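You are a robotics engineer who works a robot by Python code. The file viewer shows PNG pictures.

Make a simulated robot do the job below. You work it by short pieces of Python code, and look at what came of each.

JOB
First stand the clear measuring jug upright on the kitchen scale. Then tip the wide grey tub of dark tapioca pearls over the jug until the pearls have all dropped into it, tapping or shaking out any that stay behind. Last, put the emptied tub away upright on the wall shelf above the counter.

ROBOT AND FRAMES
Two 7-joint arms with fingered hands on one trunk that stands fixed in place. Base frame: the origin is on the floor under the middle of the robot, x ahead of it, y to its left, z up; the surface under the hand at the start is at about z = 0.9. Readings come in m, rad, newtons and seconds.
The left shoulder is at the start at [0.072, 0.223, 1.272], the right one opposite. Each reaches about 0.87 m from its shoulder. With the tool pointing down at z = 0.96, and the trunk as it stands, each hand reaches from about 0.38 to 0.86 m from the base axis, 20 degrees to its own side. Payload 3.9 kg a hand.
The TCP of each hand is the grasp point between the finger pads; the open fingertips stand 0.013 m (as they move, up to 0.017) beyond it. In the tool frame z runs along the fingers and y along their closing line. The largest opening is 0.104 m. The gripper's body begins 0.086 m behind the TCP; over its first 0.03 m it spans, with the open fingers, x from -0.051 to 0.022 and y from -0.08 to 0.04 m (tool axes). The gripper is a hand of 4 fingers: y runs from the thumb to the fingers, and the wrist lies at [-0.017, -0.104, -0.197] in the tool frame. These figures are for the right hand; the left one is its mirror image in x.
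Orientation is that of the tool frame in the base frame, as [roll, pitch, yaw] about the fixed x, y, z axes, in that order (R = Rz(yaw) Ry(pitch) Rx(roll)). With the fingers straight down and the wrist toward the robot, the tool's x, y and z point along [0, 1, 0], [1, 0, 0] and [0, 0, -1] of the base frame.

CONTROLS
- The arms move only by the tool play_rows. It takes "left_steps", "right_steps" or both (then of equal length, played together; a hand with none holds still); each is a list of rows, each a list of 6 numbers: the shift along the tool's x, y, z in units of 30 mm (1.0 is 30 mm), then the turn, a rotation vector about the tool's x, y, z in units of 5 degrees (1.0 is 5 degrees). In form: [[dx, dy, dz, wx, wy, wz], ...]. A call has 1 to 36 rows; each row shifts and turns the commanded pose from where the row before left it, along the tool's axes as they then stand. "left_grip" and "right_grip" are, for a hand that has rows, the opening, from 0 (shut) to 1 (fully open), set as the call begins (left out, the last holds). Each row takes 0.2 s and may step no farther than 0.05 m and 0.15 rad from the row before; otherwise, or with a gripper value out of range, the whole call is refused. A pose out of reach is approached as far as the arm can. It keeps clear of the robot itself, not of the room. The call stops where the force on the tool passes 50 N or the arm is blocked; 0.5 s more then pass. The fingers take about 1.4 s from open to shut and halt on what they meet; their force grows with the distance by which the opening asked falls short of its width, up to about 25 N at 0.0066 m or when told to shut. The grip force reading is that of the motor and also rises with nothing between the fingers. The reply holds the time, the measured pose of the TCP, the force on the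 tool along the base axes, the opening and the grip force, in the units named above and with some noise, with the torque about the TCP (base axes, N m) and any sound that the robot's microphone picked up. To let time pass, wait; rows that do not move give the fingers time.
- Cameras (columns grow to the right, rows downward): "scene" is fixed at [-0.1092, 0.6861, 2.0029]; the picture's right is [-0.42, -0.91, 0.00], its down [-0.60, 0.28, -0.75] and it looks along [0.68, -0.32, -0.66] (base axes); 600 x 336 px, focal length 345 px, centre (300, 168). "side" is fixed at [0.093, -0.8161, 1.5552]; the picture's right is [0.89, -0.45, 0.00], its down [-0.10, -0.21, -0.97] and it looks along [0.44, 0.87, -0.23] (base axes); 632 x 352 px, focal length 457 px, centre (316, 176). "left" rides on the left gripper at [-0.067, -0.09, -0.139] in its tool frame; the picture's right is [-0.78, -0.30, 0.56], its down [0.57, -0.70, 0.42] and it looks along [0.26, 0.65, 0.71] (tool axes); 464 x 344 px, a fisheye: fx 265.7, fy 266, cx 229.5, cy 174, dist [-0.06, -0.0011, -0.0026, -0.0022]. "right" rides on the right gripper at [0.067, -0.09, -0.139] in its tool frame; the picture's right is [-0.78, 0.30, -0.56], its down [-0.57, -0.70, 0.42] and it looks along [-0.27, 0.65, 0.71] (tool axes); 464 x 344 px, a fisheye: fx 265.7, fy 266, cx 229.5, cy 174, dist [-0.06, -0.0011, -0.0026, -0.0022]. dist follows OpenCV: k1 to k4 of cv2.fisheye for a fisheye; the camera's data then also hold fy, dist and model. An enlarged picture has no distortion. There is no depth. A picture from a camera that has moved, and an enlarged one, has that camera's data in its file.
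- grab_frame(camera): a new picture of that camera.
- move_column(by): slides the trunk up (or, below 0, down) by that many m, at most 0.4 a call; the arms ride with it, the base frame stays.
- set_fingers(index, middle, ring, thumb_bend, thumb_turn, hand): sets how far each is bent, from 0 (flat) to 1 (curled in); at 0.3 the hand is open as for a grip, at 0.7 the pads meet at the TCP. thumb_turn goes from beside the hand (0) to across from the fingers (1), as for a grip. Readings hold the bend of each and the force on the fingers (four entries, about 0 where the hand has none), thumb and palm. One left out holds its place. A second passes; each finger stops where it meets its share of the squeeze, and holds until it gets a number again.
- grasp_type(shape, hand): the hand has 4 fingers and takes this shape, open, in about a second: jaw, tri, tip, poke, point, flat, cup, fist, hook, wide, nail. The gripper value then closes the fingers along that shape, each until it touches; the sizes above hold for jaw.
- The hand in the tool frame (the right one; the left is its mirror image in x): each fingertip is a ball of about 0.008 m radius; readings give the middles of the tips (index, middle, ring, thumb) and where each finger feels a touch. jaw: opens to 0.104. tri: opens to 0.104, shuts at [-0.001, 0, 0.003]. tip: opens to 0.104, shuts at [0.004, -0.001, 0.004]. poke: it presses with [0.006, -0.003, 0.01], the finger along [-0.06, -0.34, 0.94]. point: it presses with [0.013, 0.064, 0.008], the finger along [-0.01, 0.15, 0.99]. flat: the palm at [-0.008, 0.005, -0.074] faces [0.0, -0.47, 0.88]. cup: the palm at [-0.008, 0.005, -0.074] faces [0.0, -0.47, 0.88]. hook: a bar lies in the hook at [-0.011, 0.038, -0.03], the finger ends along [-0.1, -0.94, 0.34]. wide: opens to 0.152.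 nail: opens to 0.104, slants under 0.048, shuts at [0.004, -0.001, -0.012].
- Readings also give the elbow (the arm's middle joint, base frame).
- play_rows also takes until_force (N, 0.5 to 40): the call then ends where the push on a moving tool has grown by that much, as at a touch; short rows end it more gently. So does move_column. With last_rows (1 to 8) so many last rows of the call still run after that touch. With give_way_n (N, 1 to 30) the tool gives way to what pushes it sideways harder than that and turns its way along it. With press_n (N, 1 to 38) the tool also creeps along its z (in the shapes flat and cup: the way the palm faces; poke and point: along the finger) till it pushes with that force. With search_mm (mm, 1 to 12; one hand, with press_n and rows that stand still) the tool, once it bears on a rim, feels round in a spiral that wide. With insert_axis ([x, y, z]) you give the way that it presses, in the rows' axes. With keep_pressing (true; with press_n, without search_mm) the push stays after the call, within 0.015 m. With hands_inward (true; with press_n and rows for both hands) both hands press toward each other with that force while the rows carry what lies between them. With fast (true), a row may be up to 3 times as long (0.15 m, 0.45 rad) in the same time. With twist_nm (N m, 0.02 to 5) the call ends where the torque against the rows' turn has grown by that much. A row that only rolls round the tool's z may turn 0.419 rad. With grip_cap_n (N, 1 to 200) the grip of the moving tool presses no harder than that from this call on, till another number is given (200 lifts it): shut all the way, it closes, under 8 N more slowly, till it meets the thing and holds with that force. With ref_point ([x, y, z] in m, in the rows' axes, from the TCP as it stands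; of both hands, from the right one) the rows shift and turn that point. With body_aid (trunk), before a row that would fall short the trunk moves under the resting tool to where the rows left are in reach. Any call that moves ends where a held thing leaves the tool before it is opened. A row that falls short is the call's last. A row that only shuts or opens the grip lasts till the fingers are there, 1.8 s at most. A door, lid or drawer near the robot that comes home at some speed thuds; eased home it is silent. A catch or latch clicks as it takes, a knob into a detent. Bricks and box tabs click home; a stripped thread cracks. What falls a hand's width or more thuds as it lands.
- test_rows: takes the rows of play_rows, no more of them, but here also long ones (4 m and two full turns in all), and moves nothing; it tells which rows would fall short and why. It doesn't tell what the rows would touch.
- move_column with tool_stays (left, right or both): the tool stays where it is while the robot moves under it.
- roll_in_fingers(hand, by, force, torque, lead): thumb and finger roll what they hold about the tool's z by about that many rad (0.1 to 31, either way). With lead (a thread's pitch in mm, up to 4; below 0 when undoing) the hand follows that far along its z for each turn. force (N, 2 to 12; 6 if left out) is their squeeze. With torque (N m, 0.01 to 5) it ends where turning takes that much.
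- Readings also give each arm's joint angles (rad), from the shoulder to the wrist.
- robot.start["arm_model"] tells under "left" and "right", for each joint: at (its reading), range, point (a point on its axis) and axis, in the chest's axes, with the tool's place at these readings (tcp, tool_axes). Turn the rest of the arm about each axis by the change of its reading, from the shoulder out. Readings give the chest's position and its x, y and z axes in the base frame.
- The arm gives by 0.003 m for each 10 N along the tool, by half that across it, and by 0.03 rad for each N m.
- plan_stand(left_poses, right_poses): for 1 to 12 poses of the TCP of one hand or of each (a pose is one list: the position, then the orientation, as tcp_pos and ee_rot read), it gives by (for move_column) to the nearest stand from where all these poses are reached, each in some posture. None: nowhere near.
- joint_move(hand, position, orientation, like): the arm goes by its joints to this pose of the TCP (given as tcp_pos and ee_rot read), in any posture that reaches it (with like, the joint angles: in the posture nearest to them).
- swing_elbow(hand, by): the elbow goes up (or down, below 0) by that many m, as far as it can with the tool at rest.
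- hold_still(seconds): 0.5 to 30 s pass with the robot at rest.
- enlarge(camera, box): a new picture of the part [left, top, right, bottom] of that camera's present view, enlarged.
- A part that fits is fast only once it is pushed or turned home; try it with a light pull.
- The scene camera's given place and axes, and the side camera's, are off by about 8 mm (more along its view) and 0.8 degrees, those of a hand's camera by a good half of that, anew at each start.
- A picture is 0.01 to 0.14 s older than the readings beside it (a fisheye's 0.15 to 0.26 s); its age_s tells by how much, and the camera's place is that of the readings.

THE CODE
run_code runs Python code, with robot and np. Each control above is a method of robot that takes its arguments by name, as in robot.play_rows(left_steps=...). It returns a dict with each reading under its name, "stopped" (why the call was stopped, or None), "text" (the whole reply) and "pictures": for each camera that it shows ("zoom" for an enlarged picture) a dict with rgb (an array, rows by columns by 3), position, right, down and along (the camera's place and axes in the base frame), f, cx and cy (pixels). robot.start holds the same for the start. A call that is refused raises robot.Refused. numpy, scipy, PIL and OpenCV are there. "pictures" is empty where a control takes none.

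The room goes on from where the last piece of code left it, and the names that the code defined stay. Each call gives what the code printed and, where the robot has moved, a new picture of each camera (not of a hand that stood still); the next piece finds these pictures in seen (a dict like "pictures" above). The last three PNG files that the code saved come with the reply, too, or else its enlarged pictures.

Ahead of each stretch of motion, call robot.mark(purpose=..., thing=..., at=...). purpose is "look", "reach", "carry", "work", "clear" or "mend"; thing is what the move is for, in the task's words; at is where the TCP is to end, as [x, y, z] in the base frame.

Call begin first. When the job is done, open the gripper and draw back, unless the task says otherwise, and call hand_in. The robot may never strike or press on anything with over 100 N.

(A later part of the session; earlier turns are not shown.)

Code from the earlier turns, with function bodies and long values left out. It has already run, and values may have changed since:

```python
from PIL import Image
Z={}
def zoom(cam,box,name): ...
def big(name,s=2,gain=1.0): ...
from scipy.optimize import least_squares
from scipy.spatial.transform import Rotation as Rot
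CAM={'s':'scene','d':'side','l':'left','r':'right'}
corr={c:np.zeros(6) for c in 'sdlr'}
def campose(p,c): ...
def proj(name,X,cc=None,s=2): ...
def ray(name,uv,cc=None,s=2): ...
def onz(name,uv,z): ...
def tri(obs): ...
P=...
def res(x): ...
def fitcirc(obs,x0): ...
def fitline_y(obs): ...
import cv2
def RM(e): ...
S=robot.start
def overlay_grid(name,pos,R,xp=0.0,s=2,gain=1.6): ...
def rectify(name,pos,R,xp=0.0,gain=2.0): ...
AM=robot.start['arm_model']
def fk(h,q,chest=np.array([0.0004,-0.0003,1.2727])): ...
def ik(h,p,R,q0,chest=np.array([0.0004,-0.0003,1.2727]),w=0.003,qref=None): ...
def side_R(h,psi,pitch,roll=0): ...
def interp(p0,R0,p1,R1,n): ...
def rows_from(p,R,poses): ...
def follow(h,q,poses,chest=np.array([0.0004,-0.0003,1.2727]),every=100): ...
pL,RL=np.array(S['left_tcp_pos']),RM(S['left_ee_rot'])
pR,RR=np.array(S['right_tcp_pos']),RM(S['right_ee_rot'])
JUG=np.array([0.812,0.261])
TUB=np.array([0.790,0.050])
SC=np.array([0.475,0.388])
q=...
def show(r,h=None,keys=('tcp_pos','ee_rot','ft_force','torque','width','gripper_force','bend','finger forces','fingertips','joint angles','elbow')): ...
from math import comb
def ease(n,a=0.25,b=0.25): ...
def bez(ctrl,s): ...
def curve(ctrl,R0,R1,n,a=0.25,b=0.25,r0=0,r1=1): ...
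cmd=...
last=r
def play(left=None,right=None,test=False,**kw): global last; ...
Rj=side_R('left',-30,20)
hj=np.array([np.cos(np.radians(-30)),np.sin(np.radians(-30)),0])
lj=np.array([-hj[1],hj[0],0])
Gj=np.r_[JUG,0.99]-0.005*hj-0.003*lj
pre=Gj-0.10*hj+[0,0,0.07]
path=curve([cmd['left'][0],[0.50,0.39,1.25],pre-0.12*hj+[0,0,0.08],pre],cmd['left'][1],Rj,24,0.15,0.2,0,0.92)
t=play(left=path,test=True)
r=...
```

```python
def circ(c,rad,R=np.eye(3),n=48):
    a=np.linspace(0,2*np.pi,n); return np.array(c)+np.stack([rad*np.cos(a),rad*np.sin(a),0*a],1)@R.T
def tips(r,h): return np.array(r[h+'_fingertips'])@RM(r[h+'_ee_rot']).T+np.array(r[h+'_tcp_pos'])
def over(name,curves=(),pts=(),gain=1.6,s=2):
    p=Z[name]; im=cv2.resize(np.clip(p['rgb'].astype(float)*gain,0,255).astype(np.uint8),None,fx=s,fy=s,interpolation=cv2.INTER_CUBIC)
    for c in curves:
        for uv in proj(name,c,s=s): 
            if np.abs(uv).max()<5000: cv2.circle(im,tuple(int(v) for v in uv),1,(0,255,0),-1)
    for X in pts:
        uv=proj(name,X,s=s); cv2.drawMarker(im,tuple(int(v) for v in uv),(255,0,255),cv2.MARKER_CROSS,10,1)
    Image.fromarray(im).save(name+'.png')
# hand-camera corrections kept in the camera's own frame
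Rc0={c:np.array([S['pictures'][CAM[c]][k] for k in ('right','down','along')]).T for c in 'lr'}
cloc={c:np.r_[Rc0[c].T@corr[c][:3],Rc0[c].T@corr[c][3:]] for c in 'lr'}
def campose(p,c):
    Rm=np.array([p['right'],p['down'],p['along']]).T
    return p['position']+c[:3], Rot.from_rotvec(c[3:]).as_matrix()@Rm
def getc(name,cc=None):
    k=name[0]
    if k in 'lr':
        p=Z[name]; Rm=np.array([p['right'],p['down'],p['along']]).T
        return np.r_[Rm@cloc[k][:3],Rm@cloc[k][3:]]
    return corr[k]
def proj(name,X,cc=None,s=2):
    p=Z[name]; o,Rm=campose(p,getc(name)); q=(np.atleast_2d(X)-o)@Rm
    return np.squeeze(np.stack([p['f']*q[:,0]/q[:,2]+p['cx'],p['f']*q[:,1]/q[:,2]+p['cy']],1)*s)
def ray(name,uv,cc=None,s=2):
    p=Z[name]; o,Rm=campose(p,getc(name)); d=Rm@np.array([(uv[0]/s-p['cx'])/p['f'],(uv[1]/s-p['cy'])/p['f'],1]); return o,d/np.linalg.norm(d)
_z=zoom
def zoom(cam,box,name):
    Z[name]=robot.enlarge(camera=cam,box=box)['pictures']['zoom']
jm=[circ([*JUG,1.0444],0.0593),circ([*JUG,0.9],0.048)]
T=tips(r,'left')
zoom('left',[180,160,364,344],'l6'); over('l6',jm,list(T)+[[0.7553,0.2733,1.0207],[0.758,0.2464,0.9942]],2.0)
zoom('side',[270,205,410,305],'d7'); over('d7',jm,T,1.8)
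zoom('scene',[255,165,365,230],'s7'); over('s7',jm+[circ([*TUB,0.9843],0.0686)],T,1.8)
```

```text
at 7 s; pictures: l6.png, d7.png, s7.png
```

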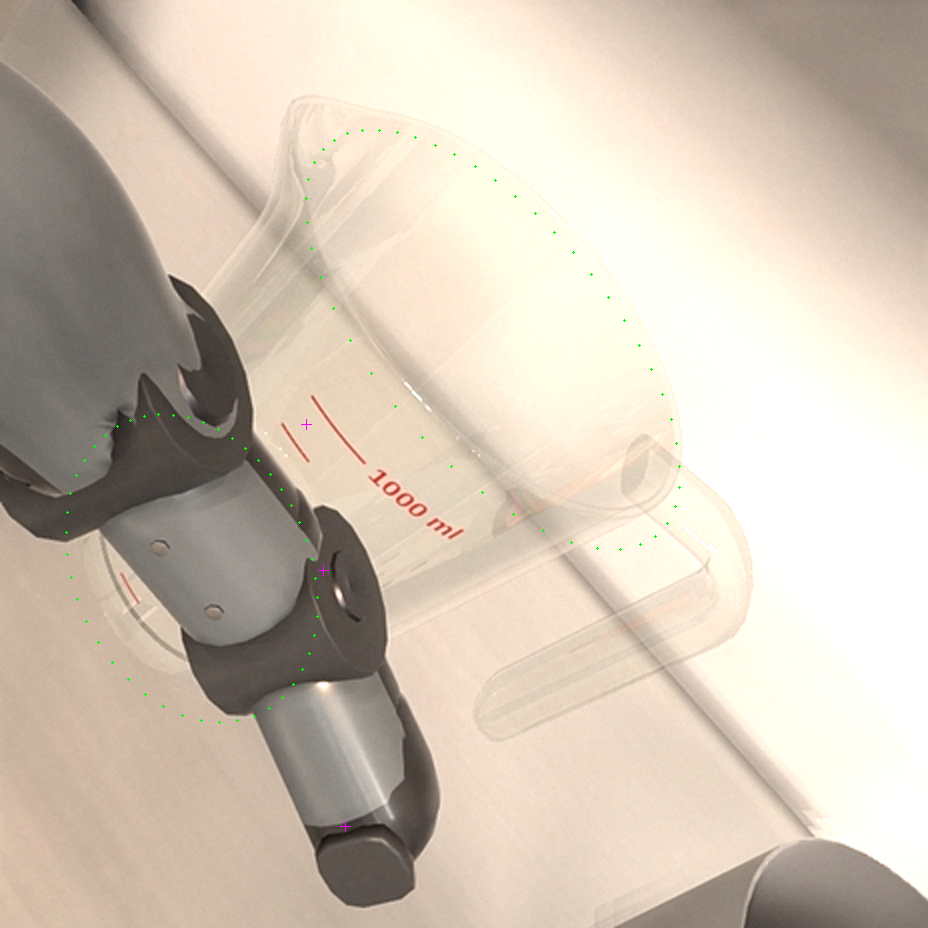

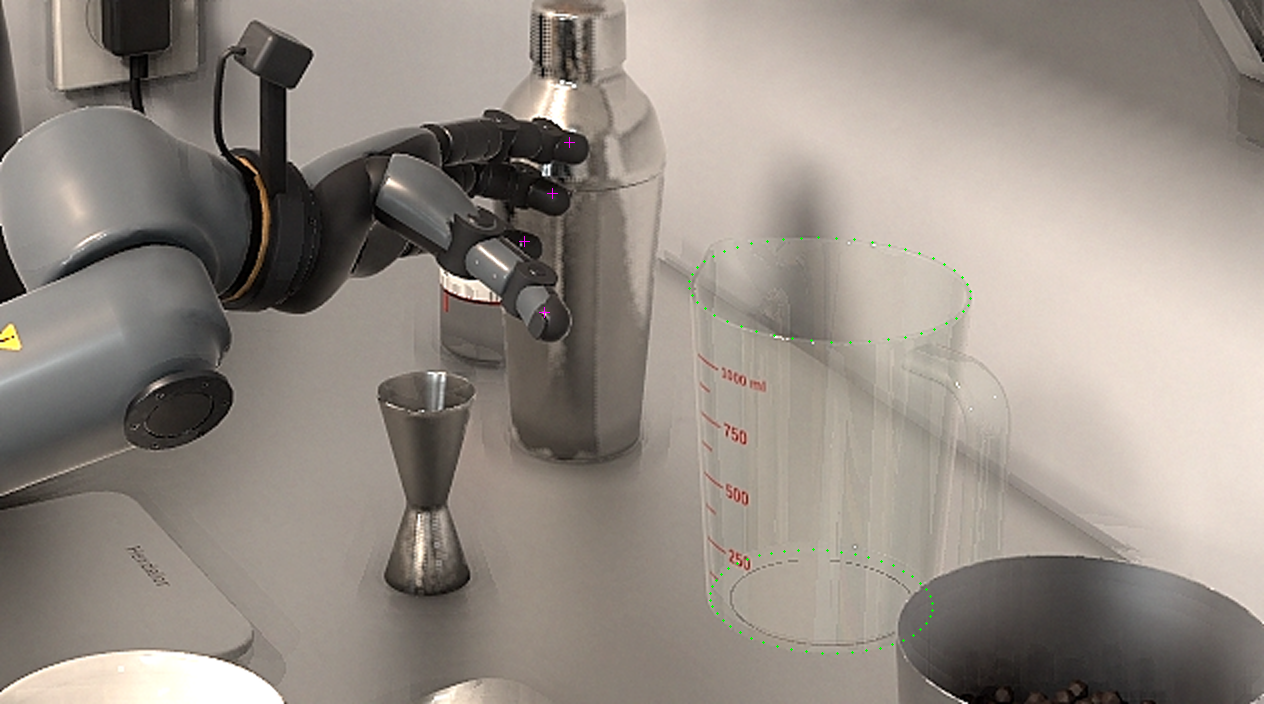

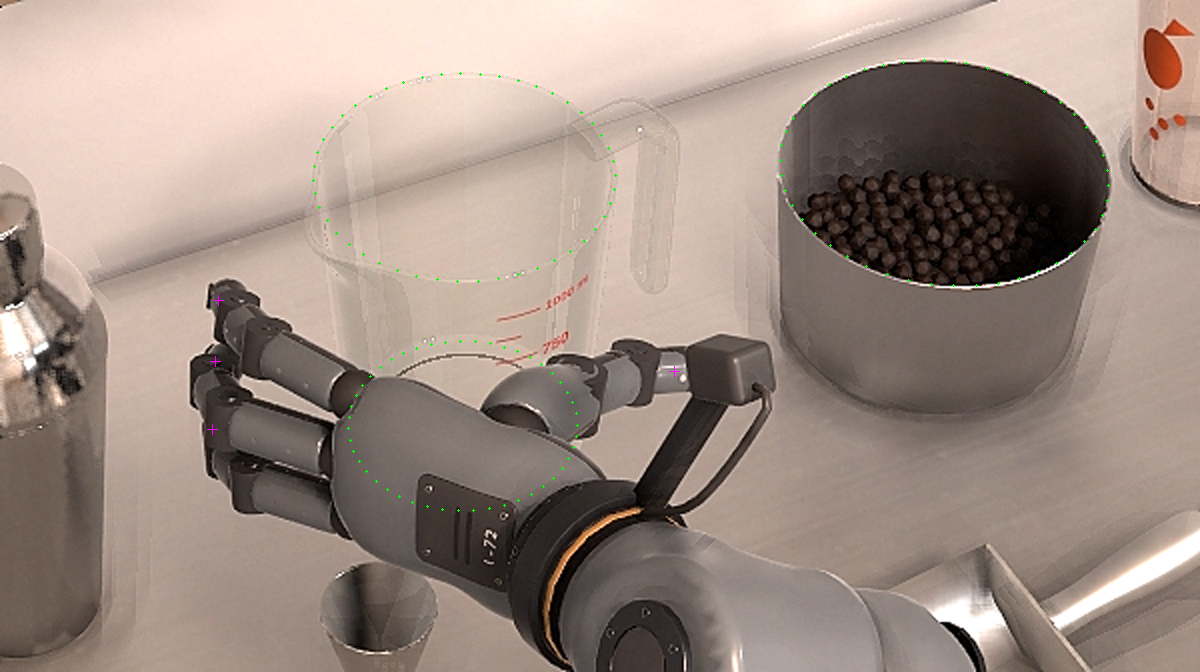

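```python
P['tick'].update({'l6':(312,396),'d7':(697,353),'s7':(498,320)})
P['1000']={'l6':(401,492),'d7':(737,381),'s7':(559,300),'l2':(524,573),'d2':(361,186),'s2':(457,369),'r2':(297,404)}
P['spout']={'l6':(297,103),'l2':(110,615),'r2':(190,207),'s2':(150,285)}
FIX=[('d7',(571,148),T[0]),('d7',(553,198),T[1]),('d7',(551,321),T[3]),('s7',(226,297),T[0]),('d6',(936,523),tips(last,'right')[1]),('d6',(994,518),tips(last,'right')[2]),('d6',(884,515),tips(last,'right')[0])]
def BA(verbose=True):
    names=list(P)
    def setc(x):
        corr['s']=x[0:6];corr['d']=x[6:12];cloc['l']=x[12:18];cloc['r']=x[18:24]
    def res(x):
        setc(x); r=[]
        for i,c in enumerate('sdlr'):
            k=1 if c in 'sd' else 0.55
            r+=list(x[6*i:6*i+3]/(0.006*k))+list(x[6*i+3:6*i+6]/(0.01*k))
        for j,n in enumerate(names):
            X=x[24+3*j:27+3*j]
            for v,uv in P[n].items():
                r+=list((proj(v,X)-uv)/max(2,Z[v]['f']*2*(0.0008 if v[0] in 'sd' else 0.002)))
        for v,uv,X in FIX: r+=list((proj(v,X)-uv)/4)
        return np.array(r)
    x0=np.r_[corr['s'],corr['d'],cloc['l'],cloc['r'],np.concatenate([tri(P[n]) for n in names])]
    sol=least_squares(res,x0,loss='soft_l1'); setc(sol.x); print(sol.x[:24].reshape(4,6))
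    for j,n in enumerate(names):
        X=sol.x[24+3*j:27+3*j]
        if verbose: print(n,X,{v:tuple(np.round(proj(v,X)-uv,0).astype(int).tolist()) for v,uv in P[n].items()})
    print([np.round(proj(v,X)-uv) for v,uv,X in FIX])
BA()
TUBOBS={'s2':[(722,200),(900,75),(950,351),(800,305),(780,110),(1030,103),(1050,333)],
 'd2':[(525,440),(905,478),(690,366),(740,545),(600,380),(600,515),(830,395)],
 'l3':[(136,492),(647,405),(440,275),(330,631),(250,328),(550,560),(590,315)],
 'r2':[(552,612),(827,635),(685,502),(690,743),(600,528),(600,705),(780,545),(785,715)],
 's7':[(779,165),(1110,185),(930,60),(960,287)]}
JUGOBS={'s2':[(335,90),(525,210),(380,345),(470,312),(200,130),(450,120),(270,338)],
 'd2':[(598,103),(440,47),(460,152),(540,62),(550,140)],
 'l2':[(380,220),(572,370),(520,505),(420,590),(200,293),(500,255)],
 'r2':[(405,195),(497,295),(400,383)],'l6':[(410,388),(610,510),(681,440),(560,218),(470,450)]}
print('tub',fitcirc(TUBOBS,[0.79,0.05,0.98,0.06])); print('jug',fitcirc(JUGOBS,[0.81,0.26,1.05,0.055]))
```

```text
[[-0.0079 -0.002   0.0135 -0.0068  0.0049  0.0085]
 [ 0.0062 -0.0052  0.0078  0.0102  0.0057  0.0004]
 [-0.0028  0.0018 -0.0046 -0.0009  0.0042 -0.0046]
 [ 0.0018 -0.0025 -0.0005  0.0042  0.0008  0.0082]]
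jugbot [0.8126 0.264  0.899 ] {'s2': (0, 0), 'd2': (0, 0), 'l2': (-2, 0), 'r2': (1, 1)}
tubrim [0.7893 0.0516 0.9835] {'d2': (-2, 0), 'l3': (-4, -1), 'r2': (6, 2)}
T [0.3724 0.3374 0.9222] {'s3': (0, -1), 'd3': (0, 1), 'l4': (-1, 1), 'r4': (0, 0)}
jig [0.6693 0.3639 0.9881] {'s3': (0, 0), 'd3': (0, 0), 'l4': (0, -1), 'r4': (0, 0)}
bowl [0.4659 0.2004 0.958 ] {'d3': (-4, 0), 'l4': (-1, -2), 'r4': (4, 0)}
tick [0.7554 0.2767 1.0215] {'s2': (-1, 2), 'd2': (-1, -1), 'l2': (2, 1), 'l6': (1, 0), 'd7': (0, 1), 's7': (-1, 1)}
250 [0.762  0.2509 0.9361] {'s2': (-1, 0), 'd2': (1, 0), 'l2': (2, 0), 'r2': (-1, 0)}
750 [0.7584 0.2497 0.9953] {'s2': (0, 1), 'd2': (1, 0), 'l2': (2, -1), 'r2': (-1, 0)}
spoon [0.3486 0.2181 0.9056] {'d3': (1, 0), 'l4': (1, 2), 'r4': (0, -3)}
hex [0.5482 0.3936 0.9195] {'s3': (0, 0), 'd3': (0, 0), 'l4': (-1, 0), 'r4': (0, 1)}
leaf [0.8359 0.4161 1.351 ] {'s4': (0, -1), 'd4': (0, 0), 'r4': (0, 2), 'l5': (-1, 0)}
scoopc [0.6365 0.1171 0.9399] {'s3': (0, 1), 'd3': (1, 0), 'l4': (1, 0), 'r2': (-1, -1)}
cup1 [0.7622 0.0076 1.4368] {'s4': (2, -4), 'd4': (-1, 2), 'r4': (0, 0), 'l5': (-1, 0)}
cup2 [0.8789 0.0089 1.4363] {'s4': (1, 0), 'd4': (0, 0), 'r4': (3, 0), 'l5': (0, 2)}
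1000 [0.7576 0.2491 1.0208] {'l6': (-1, 1), 'd7': (-1, -3), 's7': (0, -2), 'l2': (2, -2), 'd2': (2, 2), 's2': (-2, -4), 'r2': (-1, -1)}
spout [0.8028 0.3348 1.0433] {'l6': (0, 0), 'l2': (4, -6), 'r2': (1, -3), 's2': (1, 16)}
[array([0., 0.]), array([2., 1.]), array([-6., -1.]), array([4., 3.]), array([6., 2.]), array([ 4., -9.]), array([-4., -1.])]
tub (array([0.7919, 0.0525, 0.9842, 0.069 ]), np.float64(0.002346315465149504))
jug (array([0.8133, 0.2655, 1.0448, 0.0597]), np.float64(0.0034675841973085403))
at 7 s; pictures: none, as the robot has not moved
```

```python
JUG=np.array([0.813,0.2648]); TUB=np.array([0.7917,0.0525])
Gj=np.r_[JUG,0.988]-0.005*hj-0.002*lj
p0=cmd['left'][0]
path=curve([p0,(p0+Gj)/2-[0,0,0.006],Gj],Rj,Rj,10,0.2,0.5)
robot.mark(purpose='reach',thing='clear measuring jug',at=[float(v) for v in Gj])
r=play(left=path); show(r,'left')
if not r['stopped'] and max(r['left_finger forces'])<1:
    r=play(left=[cmd['left']],left_grip=0.0,grip_cap_n=16); print(r['text'])
zoom('side',[270,205,410,305],'d8'); over('d8',[],[],1.8)
zoom('scene',[255,165,365,230],'s8'); over('s8',[circ([*JUG,1.0448],0.0597)],[],1.8)
```

```text
left 10 rows, max step 0.017 m 0.000 rad
left pos err [ 0.0016 -0.0005 -0.0026] rot err [0.0022 0.0007 0.0013]
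stopped None t 9.5 chest [0.0004, -0.0002, 1.2727]
  left tcp_pos [0.8093, 0.2651, 0.9854]
  left ee_rot [3.137, 1.22, 2.615]
  left ft_force [-1.0, 0.1, -0.5]
  left torque [0.03, 0.02, -0.03]
  left width 0.1511
  left gripper_force 0.1
  left bend [0.13, 0.16, 0.12, 0.0, 0.96]
  left finger forces [0.1, 0.1, 0.0, 0.0, 0.0, 0.0]
  left fingertips [[-0.0151, 0.0829, -0.0147], [0.0106, 0.0841, -0.0132], [0.0368, 0.0842, -0.017], [-0.0004, -0.0842, -0.016]]
  left joint angles [0.511, 0.213, -0.108, 1.028, -0.611, -0.349, 2.286]
  left elbow [0.2467, 0.2634, 1.0411]
left 1 rows, max step 0.000 m 0.000 rad
left pos err [ 0.0015 -0.0005 -0.0027] rot err [0.0007 0.0016 0.0004]
time: 10.4
left_tcp_pos: [0.8092, 0.2651, 0.9853]
left_ee_rot: [-3.141, 1.22, 2.619]
left_ft_force: [-0.2, -0.5, -0.7]
left_mean force: [-0.32, 0.19, 0.27]
left_torque: [-0.03, 0.0, 0.0]
left_width: 0.1427
left_gripper_force: 0.1
left_shape: wide
left_bend: [0.16, 0.23, 0.23, 0.0, 0.96]
left_finger forces: [0.0, 0.1, 0.0, 0.0, 0.0, 0.1]
left_fingertips: [[-0.0152, 0.0796, -0.0117], [0.0109, 0.0733, -0.0042], [0.036, 0.071, -0.0057], [0.0001, -0.0823, -0.0122]]
left_joint angles: [0.511, 0.213, -0.108, 1.03, -0.609, -0.349, 2.285]
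left_elbow: [0.2467, 0.2634, 1.0411]
right_tcp_pos: [0.5044, -0.0446, 1.5536]
right_ee_rot: [-3.141, -0.002, 1.568]
right_ft_force: [-0.1, 0.3, 0.0]
right_mean force: [-0.08, 0.46, -0.12]
right_torque: [0.03, 0.05, 0.0]
right_width: 0.1515
right_gripper_force: 0.1
right_shape: wide
right_bend: [0.14, 0.16, 0.13, 0.0, 0.96]
right_finger forces: [0.1, 0.0, 0.1, 0.0, 0.0, 0.0]
right_fingertips: [[0.0148, 0.0818, -0.0159], [-0.0105, 0.0841, -0.0131], [-0.0369, 0.0832, -0.0166], [0.0005, -0.0843, -0.014]]
right_joint angles: [2.295, 0.881, -1.115, 1.358, 1.691, -1.883, 1.03]
right_elbow: [0.271, -0.2917, 1.5199]
left joints allow a turn about the tool's z of: [0.0, -2.094]
trunk travel left (down, up): [-0.725, 0.215]
chest position: [0.0005, -0.0004, 1.2728]
chest axes: [[1.0, 0.0, -0.0002], [0.0, 1.0, 0.0], [0.0002, 0.0, 1.0]]
at 11 s; pictures: scene, left, side, d8.png, s8.png
```

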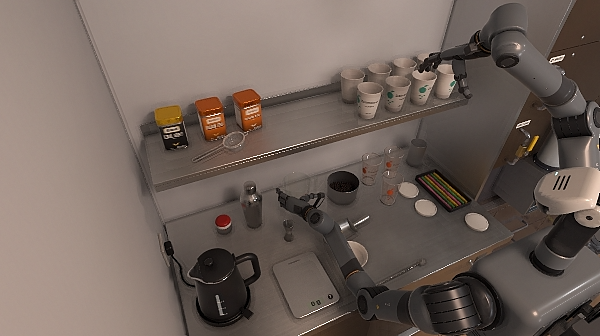

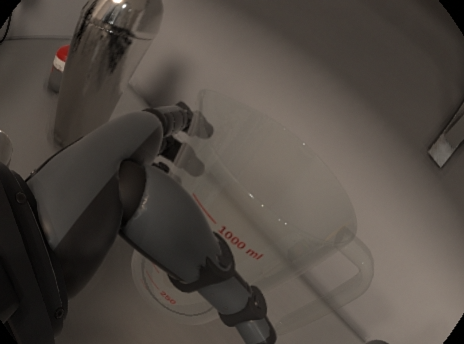

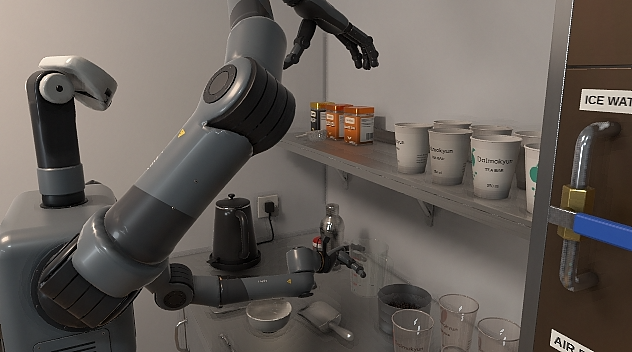

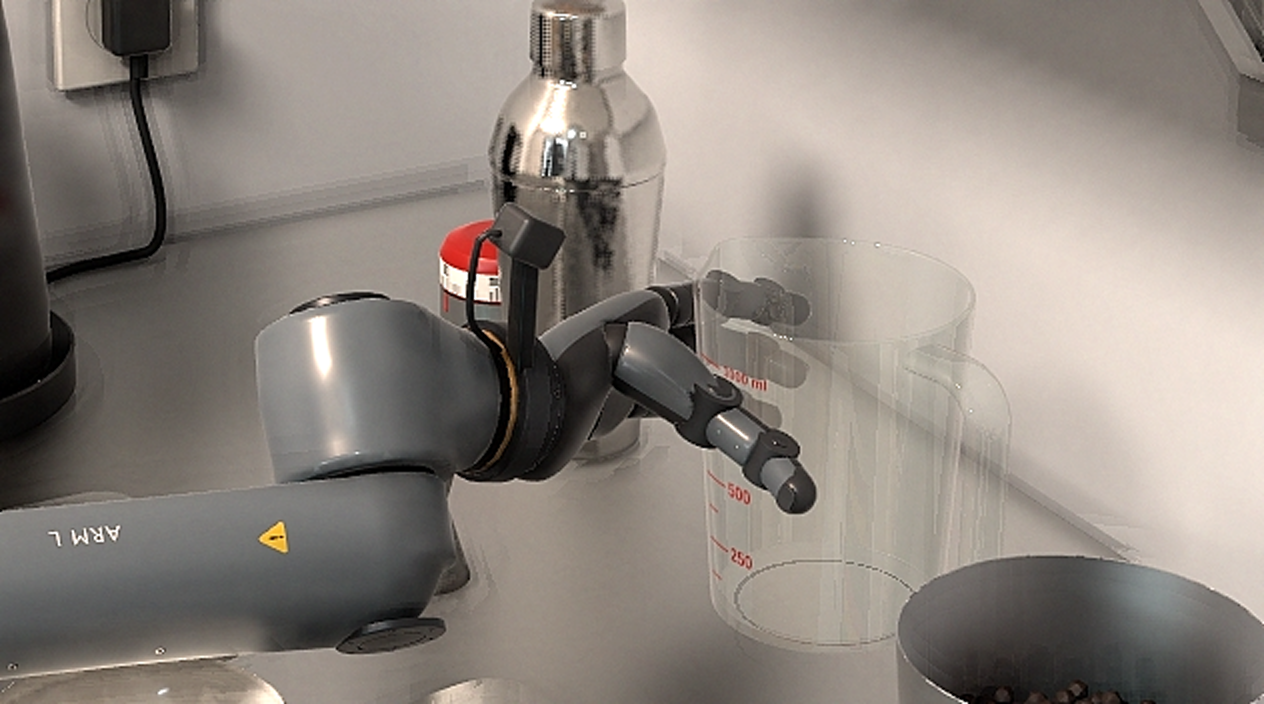

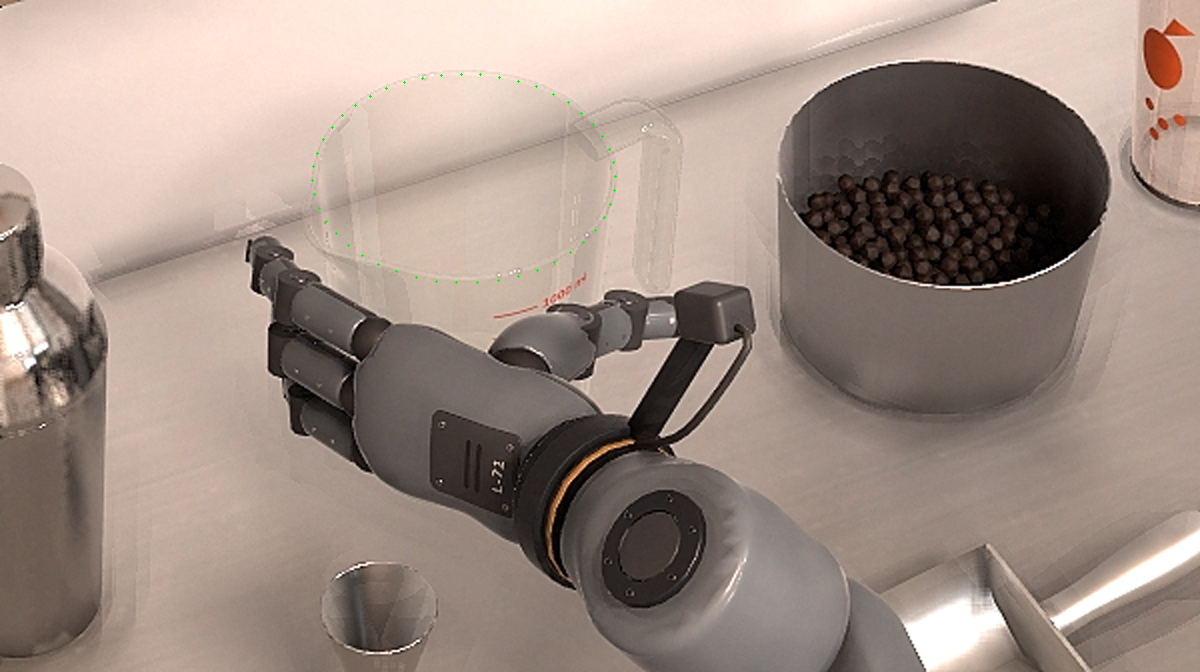

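```python
r=robot.hold_still(seconds=0.8); last=r
print('\n'.join(l for l in r['text'].split('\n') if not l.startswith('right')))
zoom('scene',[255,165,365,230],'s8'); over('s8',[circ([*JUG,1.0448],0.0597)],[],1.8)
zoom('left',[120,80,384,344],'l8'); over('l8',[],[],2.0)
```

```text
time: 12.0
left_tcp_pos: [0.8091, 0.2654, 0.9854]
left_ee_rot: [3.137, 1.22, 2.615]
left_ft_force: [-1.0, 0.3, 0.3]
left_mean force: [-0.31, -0.04, 0.25]
left_torque: [0.02, -0.05, -0.01]
left_width: 0.1184
left_gripper_force: 16.3
left_shape: wide
left_bend: [0.28, 0.35, 0.28, 0.02, 0.98]
left_finger forces: [0.1, 3.1, 0.1, 0.1, 3.0, 0.1]
left_fingertips: [[-0.0128, 0.0653, -0.0027], [0.0114, 0.0537, 0.0051], [0.0347, 0.062, -0.0006], [0.0014, -0.0668, -0.0029]]
left_touch: [-, [0.0109, 0.049, 0.0044], -, [0.0004, -0.0609, -0.0023]]
left_joint angles: [0.511, 0.213, -0.106, 1.03, -0.613, -0.347, 2.286]
left_elbow: [0.2467, 0.2634, 1.0411]
trunk travel left (down, up): [-0.725, 0.215]
chest position: [0.0005, -0.0002, 1.2728]
chest axes: [[1.0, 0.0, -0.0002], [0.0, 1.0, -0.0001], [0.0002, 0.0001, 1.0]]
at 12 s; pictures: scene, left, side, s8.png, l8.png
```

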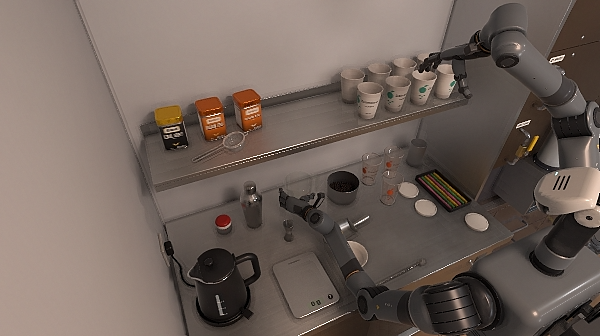

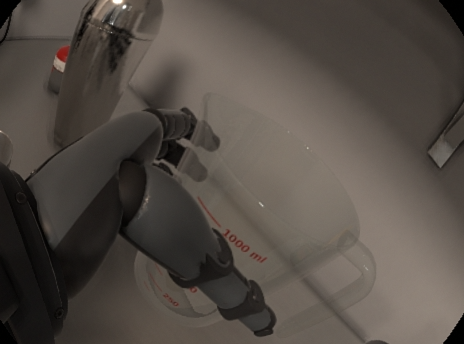

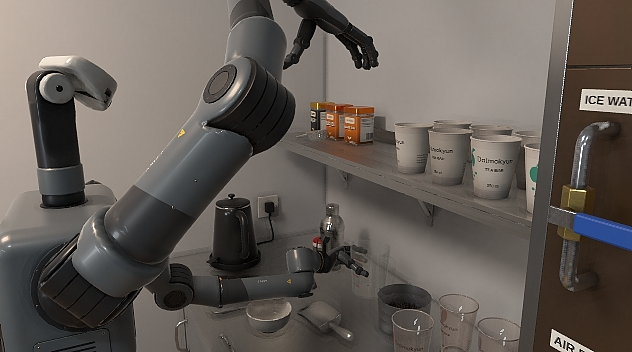

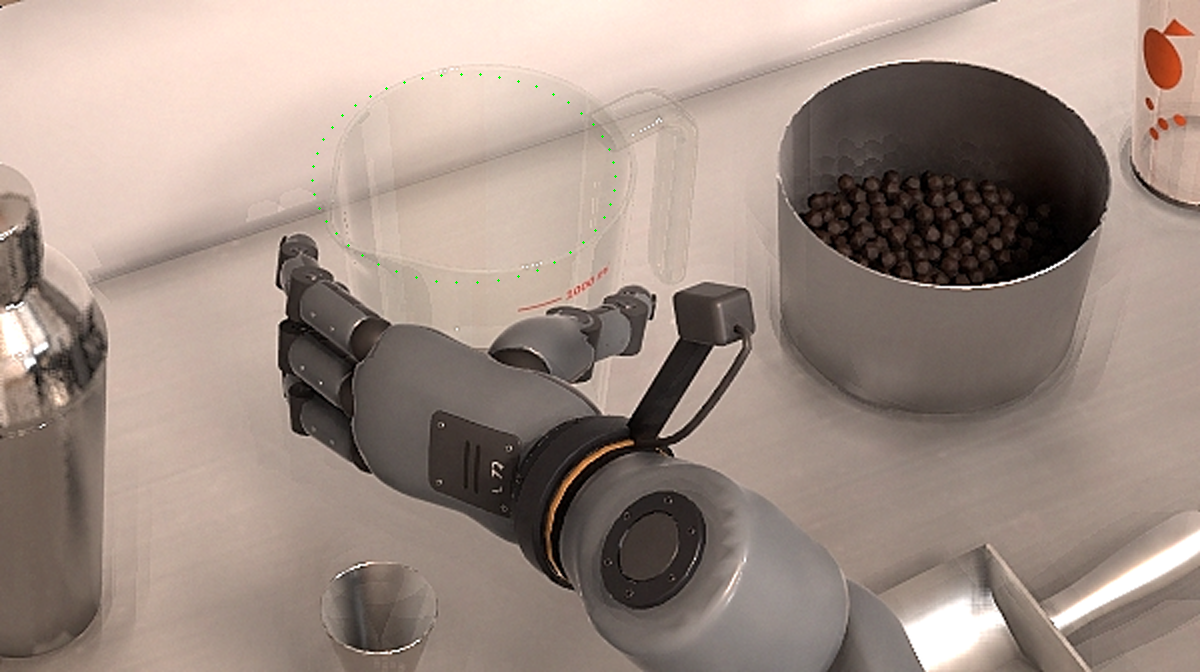

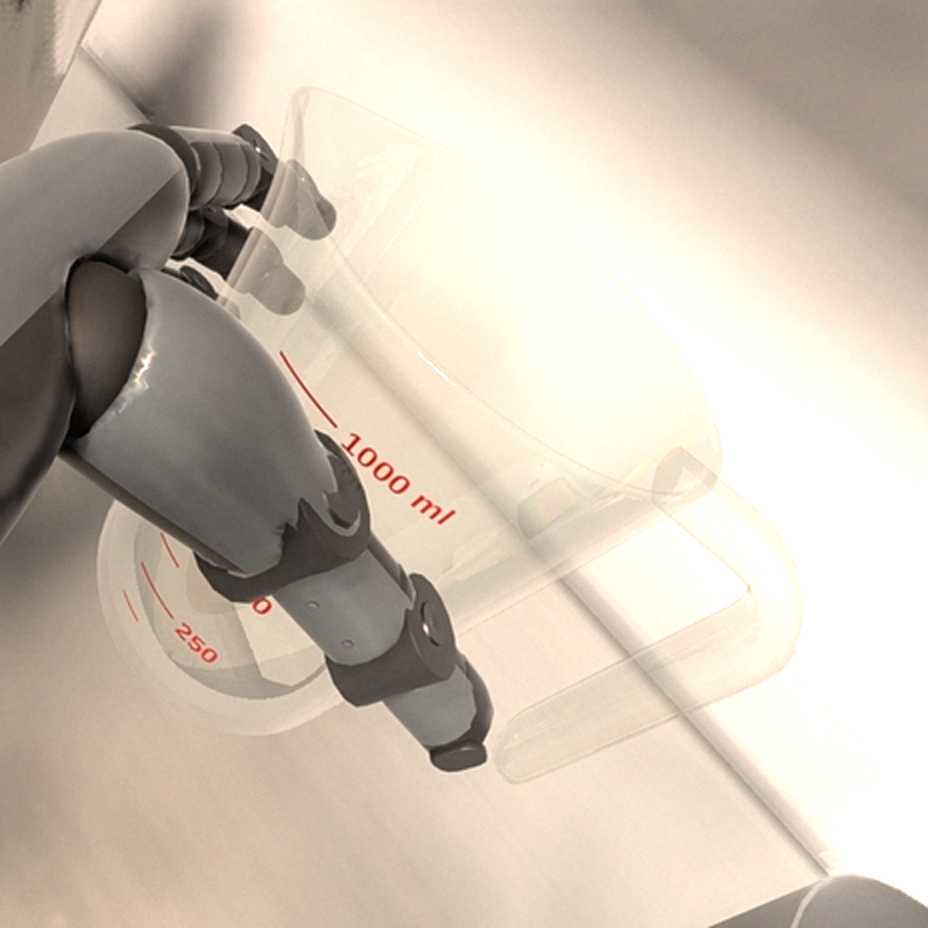

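```python
def txt(r,skip):
    print('\n'.join(l for l in r['text'].split('\n') if not l.startswith(skip) and not l.startswith('chest ax') and not l.startswith('trunk')))
r=robot.set_fingers(hand='left',index=0.7,middle=0.7,ring=0.7,thumb_bend=0.7); last=r
txt(r,'right')
zoom('scene',[255,165,365,230],'s8'); over('s8',[circ([*JUG,1.0448],0.0597)],[],1.8)
zoom('left',[120,80,384,344],'l9'); over('l9',[],[],1.6)
```

```text
time: 13.1
left_tcp_pos: [0.8091, 0.2651, 0.9853]
left_ee_rot: [3.137, 1.22, 2.615]
left_ft_force: [-0.2, -1.2, 1.0]
left_mean force: [0.02, 0.12, -0.05]
left_torque: [0.06, -0.04, 0.0]
left_width: 0.1074
left_gripper_force: 16.3
left_shape: fingers
left_bend: [0.35, 0.35, 0.38, 0.37, 0.97]
left_finger forces: [5.1, 6.0, 5.7, 0.0, 16.6, 0.1]
left_fingertips: [[-0.012, 0.0557, 0.0009], [0.0104, 0.053, 0.0048], [0.0341, 0.0497, 0.0017], [-0.0013, -0.0659, -0.0002]]
left_touch: [[-0.0124, 0.0503, 0.0015], [0.0107, 0.0466, 0.0042], [0.0336, 0.0435, 0.0032], [-0.0019, -0.0573, -0.0136]]
left_joint angles: [0.511, 0.213, -0.108, 1.03, -0.613, -0.347, 2.286]
left_elbow: [0.2454, 0.266, 1.041]
chest position: [0.0004, -0.0004, 1.2728]
at 13 s; pictures: scene, left, side, s8.png, l9.png
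```

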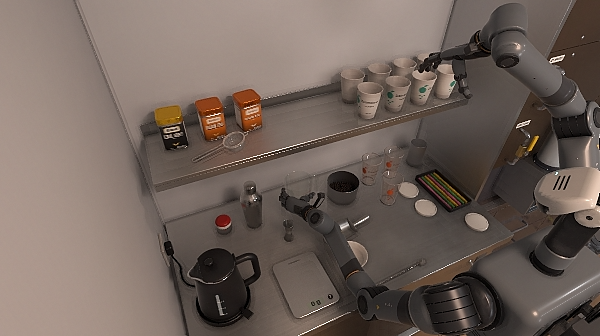

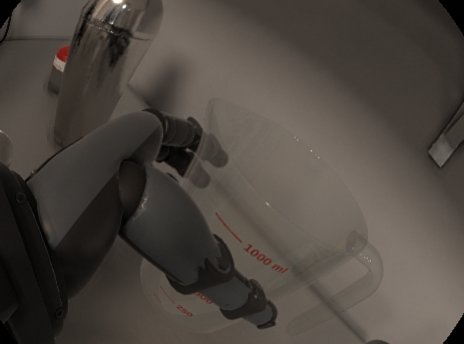

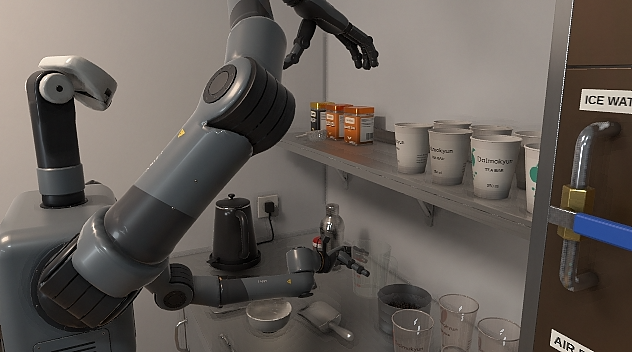

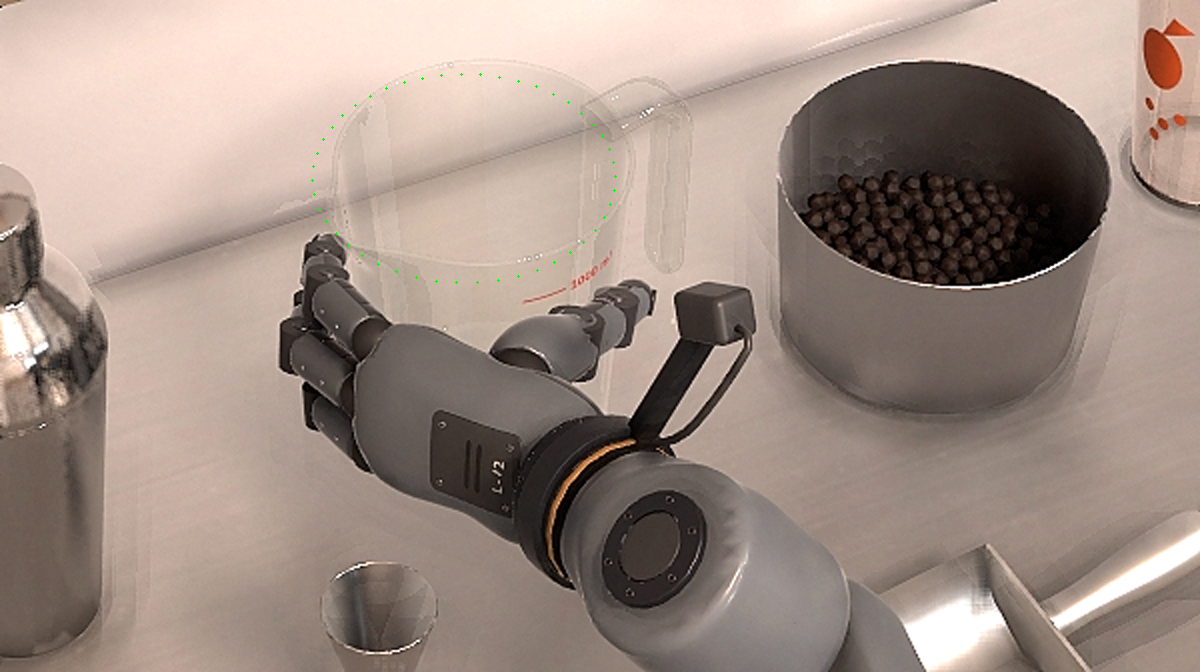

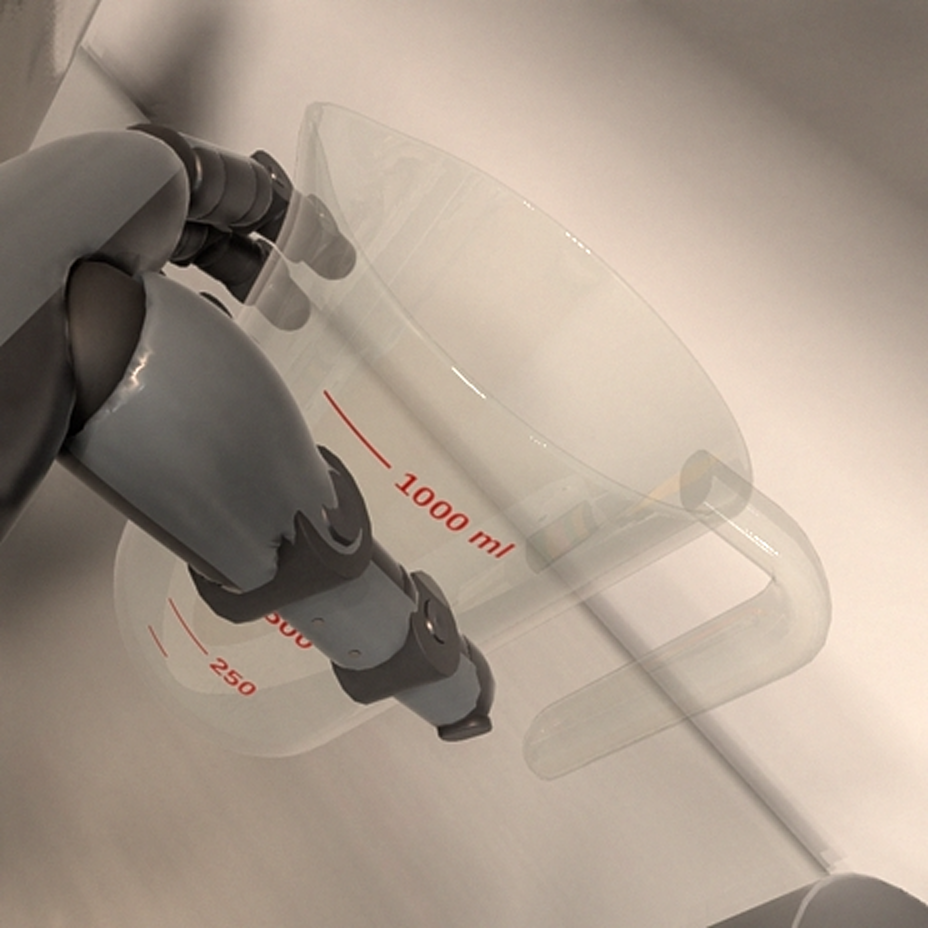

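```python
cj,e=fitcirc({'s8':[(331,180),(634,165),(485,59),(500,263),(380,243),(590,240)],'l9':[(470,385),(540,440),(751,470),(580,243),(530,205),(700,515),(380,285)]},[0.81,0.26,1.05,0.055]);print(cj,e)
print('handle',tri({'s8':(667,268),'l9':(535,760)}))
def tub_in_tool(p,fw=0.012,lat=0.004,hz=0.052):
    # tub frame: origin base centre, x=heading, y=left, z=up
    R=side_R('right',0,p); return np.array([-fw,lat,hz]),R   # tool pose in the tub frame
def pour_pose(theta,beta,lam,p,lip,gr=None):
    pt,Rt=gr if gr is not None else tub_in_tool(p)
    b=np.radians(beta); ax=np.array([-np.sin(b),np.cos(b),0])
    Rw=Rot.from_rotvec(ax*np.radians(theta)).as_matrix()@Rot.from_euler('z',beta-lam,degrees=True).as_matrix()
    l=np.radians(lam); lt=np.array([0.069*np.cos(l),0.069*np.sin(l),0.085])
    o=lip-Rw@lt
    return o+Rw@pt,Rw@Rt
lo,hi=np.array(AM['right']['range']).T
SC=np.array([0.47,0.39])
for dz in (0,-0.12):
  ch=np.array([0,0,1.2727+dz])
  for lam in (20,35,50):
    for beta in (110,125,140,155,170):
        b=np.radians(beta); lip0=np.r_[SC,1.065]-0.02*np.array([np.cos(b),np.sin(b),0])
        q=np.array([1.15,0.14,-1.34,1.51,0.04,-0.93,2.55]); out=[];mm=9;em=0
        for th in range(30,141,10):
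            pp,RR_=pour_pose(th,beta,lam,22,lip0+[0,0,0.012+0.085*max(0,np.cos(np.radians(th)))])
            q,e1,e2=ik('right',pp,RR_,q,ch); mm=min(mm,np.min(np.minimum(q-lo,hi-q))); em=max(em,e1)
            if th in (30,140): out.append((np.round(q,1).tolist(),np.round(fk('right',q,ch)[2][3],2).tolist()))
        print(dz,lam,beta,'m %.2f e %.3f'%(mm,em),out)
```

```text
[0.8202 0.254  1.0435 0.06  ] 0.0023539309494770497
handle [0.8347 0.1586 0.9302]
0 20 110 m 0.03 e 0.094 [([1.4, 0.3, -1.3, 1.8, 0.4, -1.1, 2.1], [0.38, -0.2, 1.24]), ([2.2, -0.4, -1.7, 1.2, 0.9, -1.6, 1.0], [0.25, 0.02, 1.36])]
0 20 125 m 0.03 e 0.058 [([1.5, 0.4, -1.4, 1.7, 0.6, -0.7, 1.9], [0.38, -0.22, 1.28]), ([2.2, -0.4, -1.7, 1.2, 0.7, -1.5, 1.0], [0.26, 0.01, 1.35])]
0 20 140 m 0.03 e 0.022 [([1.5, 0.3, -1.2, 1.4, 1.1, -0.6, 1.2], [0.38, -0.19, 1.26]), ([2.1, -0.4, -1.8, 1.2, 0.5, -1.4, 0.9], [0.27, 0.01, 1.34])]
0 20 155 m 0.10 e 0.000 [([1.3, -0.1, -0.7, 1.0, 1.3, -0.9, 0.4], [0.35, -0.11, 1.21]), ([1.6, -0.3, -1.6, 1.2, -0.0, -1.3, 0.6], [0.31, -0.03, 1.25])]
0 20 170 m 0.03 e 0.025 [([1.8, -0.2, -2.5, 0.3, 0.9, 1.0, 2.4], [0.33, -0.06, 1.29]), ([2.6, -0.2, -2.1, 1.5, 0.3, -0.9, 1.7], [0.22, 0.01, 1.44])]
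0 35 110 m 0.03 e 0.074 [([1.3, 0.2, -1.4, 1.7, 0.1, -1.4, 2.3], [0.37, -0.17, 1.21]), ([2.1, -0.4, -1.8, 1.2, 0.6, -1.6, 1.0], [0.27, 0.01, 1.33])]
0 35 125 m 0.03 e 0.037 [([1.4, 0.3, -1.4, 1.7, 0.2, -1.0, 2.2], [0.38, -0.2, 1.24]), ([2.0, -0.4, -1.8, 1.2, 0.3, -1.5, 1.0], [0.28, 0.0, 1.31])]
0 35 140 m 0.03 e 0.000 [([1.5, 0.4, -1.5, 1.6, 0.4, -0.5, 2.1], [0.38, -0.21, 1.28]), ([2.0, -0.4, -1.9, 1.2, 0.3, -1.4, 1.1], [0.28, 0.0, 1.32])]
0 35 155 m 0.05 e 0.000 [([1.7, 0.3, -1.8, 1.2, 0.2, 0.0, 2.5], [0.38, -0.17, 1.32]), ([2.6, -0.3, -2.2, 1.5, 0.4, -1.1, 1.8], [0.2, 0.03, 1.42])]
0 35 170 m 0.31 e 0.000 [([1.7, -0.0, -1.8, 0.6, 0.1, 0.6, 2.5], [0.35, -0.1, 1.28]), ([2.2, -0.1, -2.1, 1.5, -0.2, -1.0, 1.7], [0.3, -0.04, 1.4])]
0 50 110 m 0.03 e 0.054 [([1.3, -0.0, -1.4, 1.6, -0.1, -1.6, 2.4], [0.35, -0.13, 1.19]), ([1.8, -0.4, -1.8, 1.2, 0.1, -1.6, 1.0], [0.29, -0.01, 1.28])]
0 50 125 m 0.03 e 0.017 [([1.3, 0.2, -1.4, 1.7, -0.0, -1.3, 2.4], [0.36, -0.17, 1.21]), ([1.7, -0.4, -1.8, 1.1, -0.2, -1.5, 1.0], [0.3, -0.02, 1.25])]
0 50 140 m 0.12 e 0.000 [([1.4, 0.3, -1.4, 1.6, 0.0, -0.9, 2.3], [0.37, -0.2, 1.22]), ([1.9, -0.3, -2.0, 1.3, -0.1, -1.4, 1.3], [0.3, -0.02, 1.31])]
0 50 155 m 0.30 e 0.000 [([1.4, 0.3, -1.5, 1.4, 0.1, -0.4, 2.3], [0.38, -0.19, 1.25]), ([1.9, -0.1, -2.0, 1.4, -0.4, -1.2, 1.5], [0.34, -0.07, 1.32])]
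0 50 170 m 0.49 e 0.000 [([1.5, 0.2, -1.5, 1.0, 0.1, 0.1, 2.3], [0.37, -0.15, 1.26]), ([1.5, 0.1, -1.7, 1.3, -1.1, -0.7, 1.5], [0.36, -0.14, 1.23])]
-0.12 20 110 m 0.03 e 0.074 [([1.5, 0.3, -1.1, 1.8, 0.6, -1.3, 2.0], [0.38, -0.19, 1.17]), ([2.5, -0.4, -1.7, 1.0, 1.2, -1.6, 0.8], [0.21, 0.03, 1.29])]
-0.12 20 125 m 0.03 e 0.035 [([1.6, 0.3, -1.1, 1.6, 0.9, -1.0, 1.7], [0.38, -0.2, 1.18]), ([2.5, -0.4, -1.7, 1.0, 1.1, -1.4, 0.8], [0.21, 0.03, 1.29])]
-0.12 20 140 m 0.04 e 0.000 [([1.5, 0.2, -0.9, 1.4, 1.1, -0.9, 1.1], [0.38, -0.16, 1.15]), ([2.2, -0.4, -1.6, 1.0, 0.7, -1.4, 0.7], [0.25, 0.02, 1.25])]
-0.12 20 155 m 0.21 e 0.000 [([1.6, -0.1, -0.5, 0.9, 1.3, -1.1, 0.4], [0.35, -0.09, 1.16]), ([1.9, -0.2, -1.4, 1.3, 0.2, -1.3, 0.5], [0.32, -0.04, 1.21])]
-0.12 20 170 m 0.18 e 0.028 [([1.8, -0.2, -0.3, 0.4, 1.6, -1.2, -0.1], [0.32, -0.04, 1.22]), ([1.7, -0.0, -1.3, 1.5, 0.0, -1.1, 0.4], [0.35, -0.09, 1.17])]
-0.12 35 110 m 0.03 e 0.048 [([1.5, 0.2, -1.1, 1.8, 0.4, -1.5, 2.2], [0.37, -0.16, 1.15]), ([2.5, -0.4, -1.7, 1.1, 0.9, -1.5, 1.0], [0.22, 0.03, 1.28])]
-0.12 35 125 m 0.03 e 0.010 [([1.6, 0.3, -1.2, 1.7, 0.5, -1.1, 2.0], [0.38, -0.19, 1.17]), ([2.4, -0.4, -1.7, 1.1, 0.8, -1.4, 1.0], [0.22, 0.03, 1.27])]
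-0.12 35 140 m 0.21 e 0.000 [([1.6, 0.4, -1.2, 1.6, 0.8, -0.7, 1.8], [0.38, -0.2, 1.2]), ([2.4, -0.2, -1.8, 1.3, 0.5, -1.3, 1.1], [0.26, -0.01, 1.3])]
-0.12 35 155 m 0.39 e 0.000 [([1.5, 0.2, -0.9, 1.3, 1.2, -0.7, 1.0], [0.37, -0.16, 1.15]), ([1.9, -0.0, -1.6, 1.5, 0.0, -1.1, 0.9], [0.34, -0.08, 1.23])]
-0.12 35 170 m 0.23 e 0.000 [([1.6, -0.2, -0.4, 0.8, 1.4, -1.0, 0.2], [0.34, -0.07, 1.16]), ([1.3, -0.1, -1.2, 1.6, -0.3, -0.8, 0.3], [0.34, -0.12, 1.07])]
-0.12 50 110 m 0.03 e 0.027 [([1.5, 0.0, -1.2, 1.7, 0.1, -1.7, 2.3], [0.36, -0.12, 1.14]), ([2.3, -0.4, -1.8, 1.1, 0.6, -1.5, 1.1], [0.24, 0.02, 1.26])]
-0.12 50 125 m 0.10 e 0.000 [([1.5, 0.2, -1.2, 1.7, 0.2, -1.4, 2.2], [0.37, -0.16, 1.15]), ([2.2, -0.3, -1.8, 1.2, 0.3, -1.4, 1.1], [0.27, 0.0, 1.25])]
-0.12 50 140 m 0.31 e 0.000 [([1.5, 0.3, -1.3, 1.7, 0.3, -0.9, 2.1], [0.38, -0.19, 1.17]), ([2.2, -0.1, -1.8, 1.5, 0.1, -1.3, 1.3], [0.3, -0.04, 1.28])]
-0.12 50 155 m 0.47 e 0.000 [([1.7, 0.4, -1.4, 1.5, 0.5, -0.5, 2.1], [0.38, -0.19, 1.21]), ([2.2, 0.1, -1.9, 1.6, -0.2, -1.1, 1.5], [0.32, -0.08, 1.3])]
-0.12 50 170 m 0.43 e 0.000 [([1.5, 0.1, -1.0, 1.2, 1.2, -0.5, 1.0], [0.37, -0.15, 1.15]), ([1.2, 0.0, -1.2, 1.5, -0.7, -0.4, 0.7], [0.34, -0.15, 1.04])]
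at 13 s; pictures: none, as the robot has not moved
```

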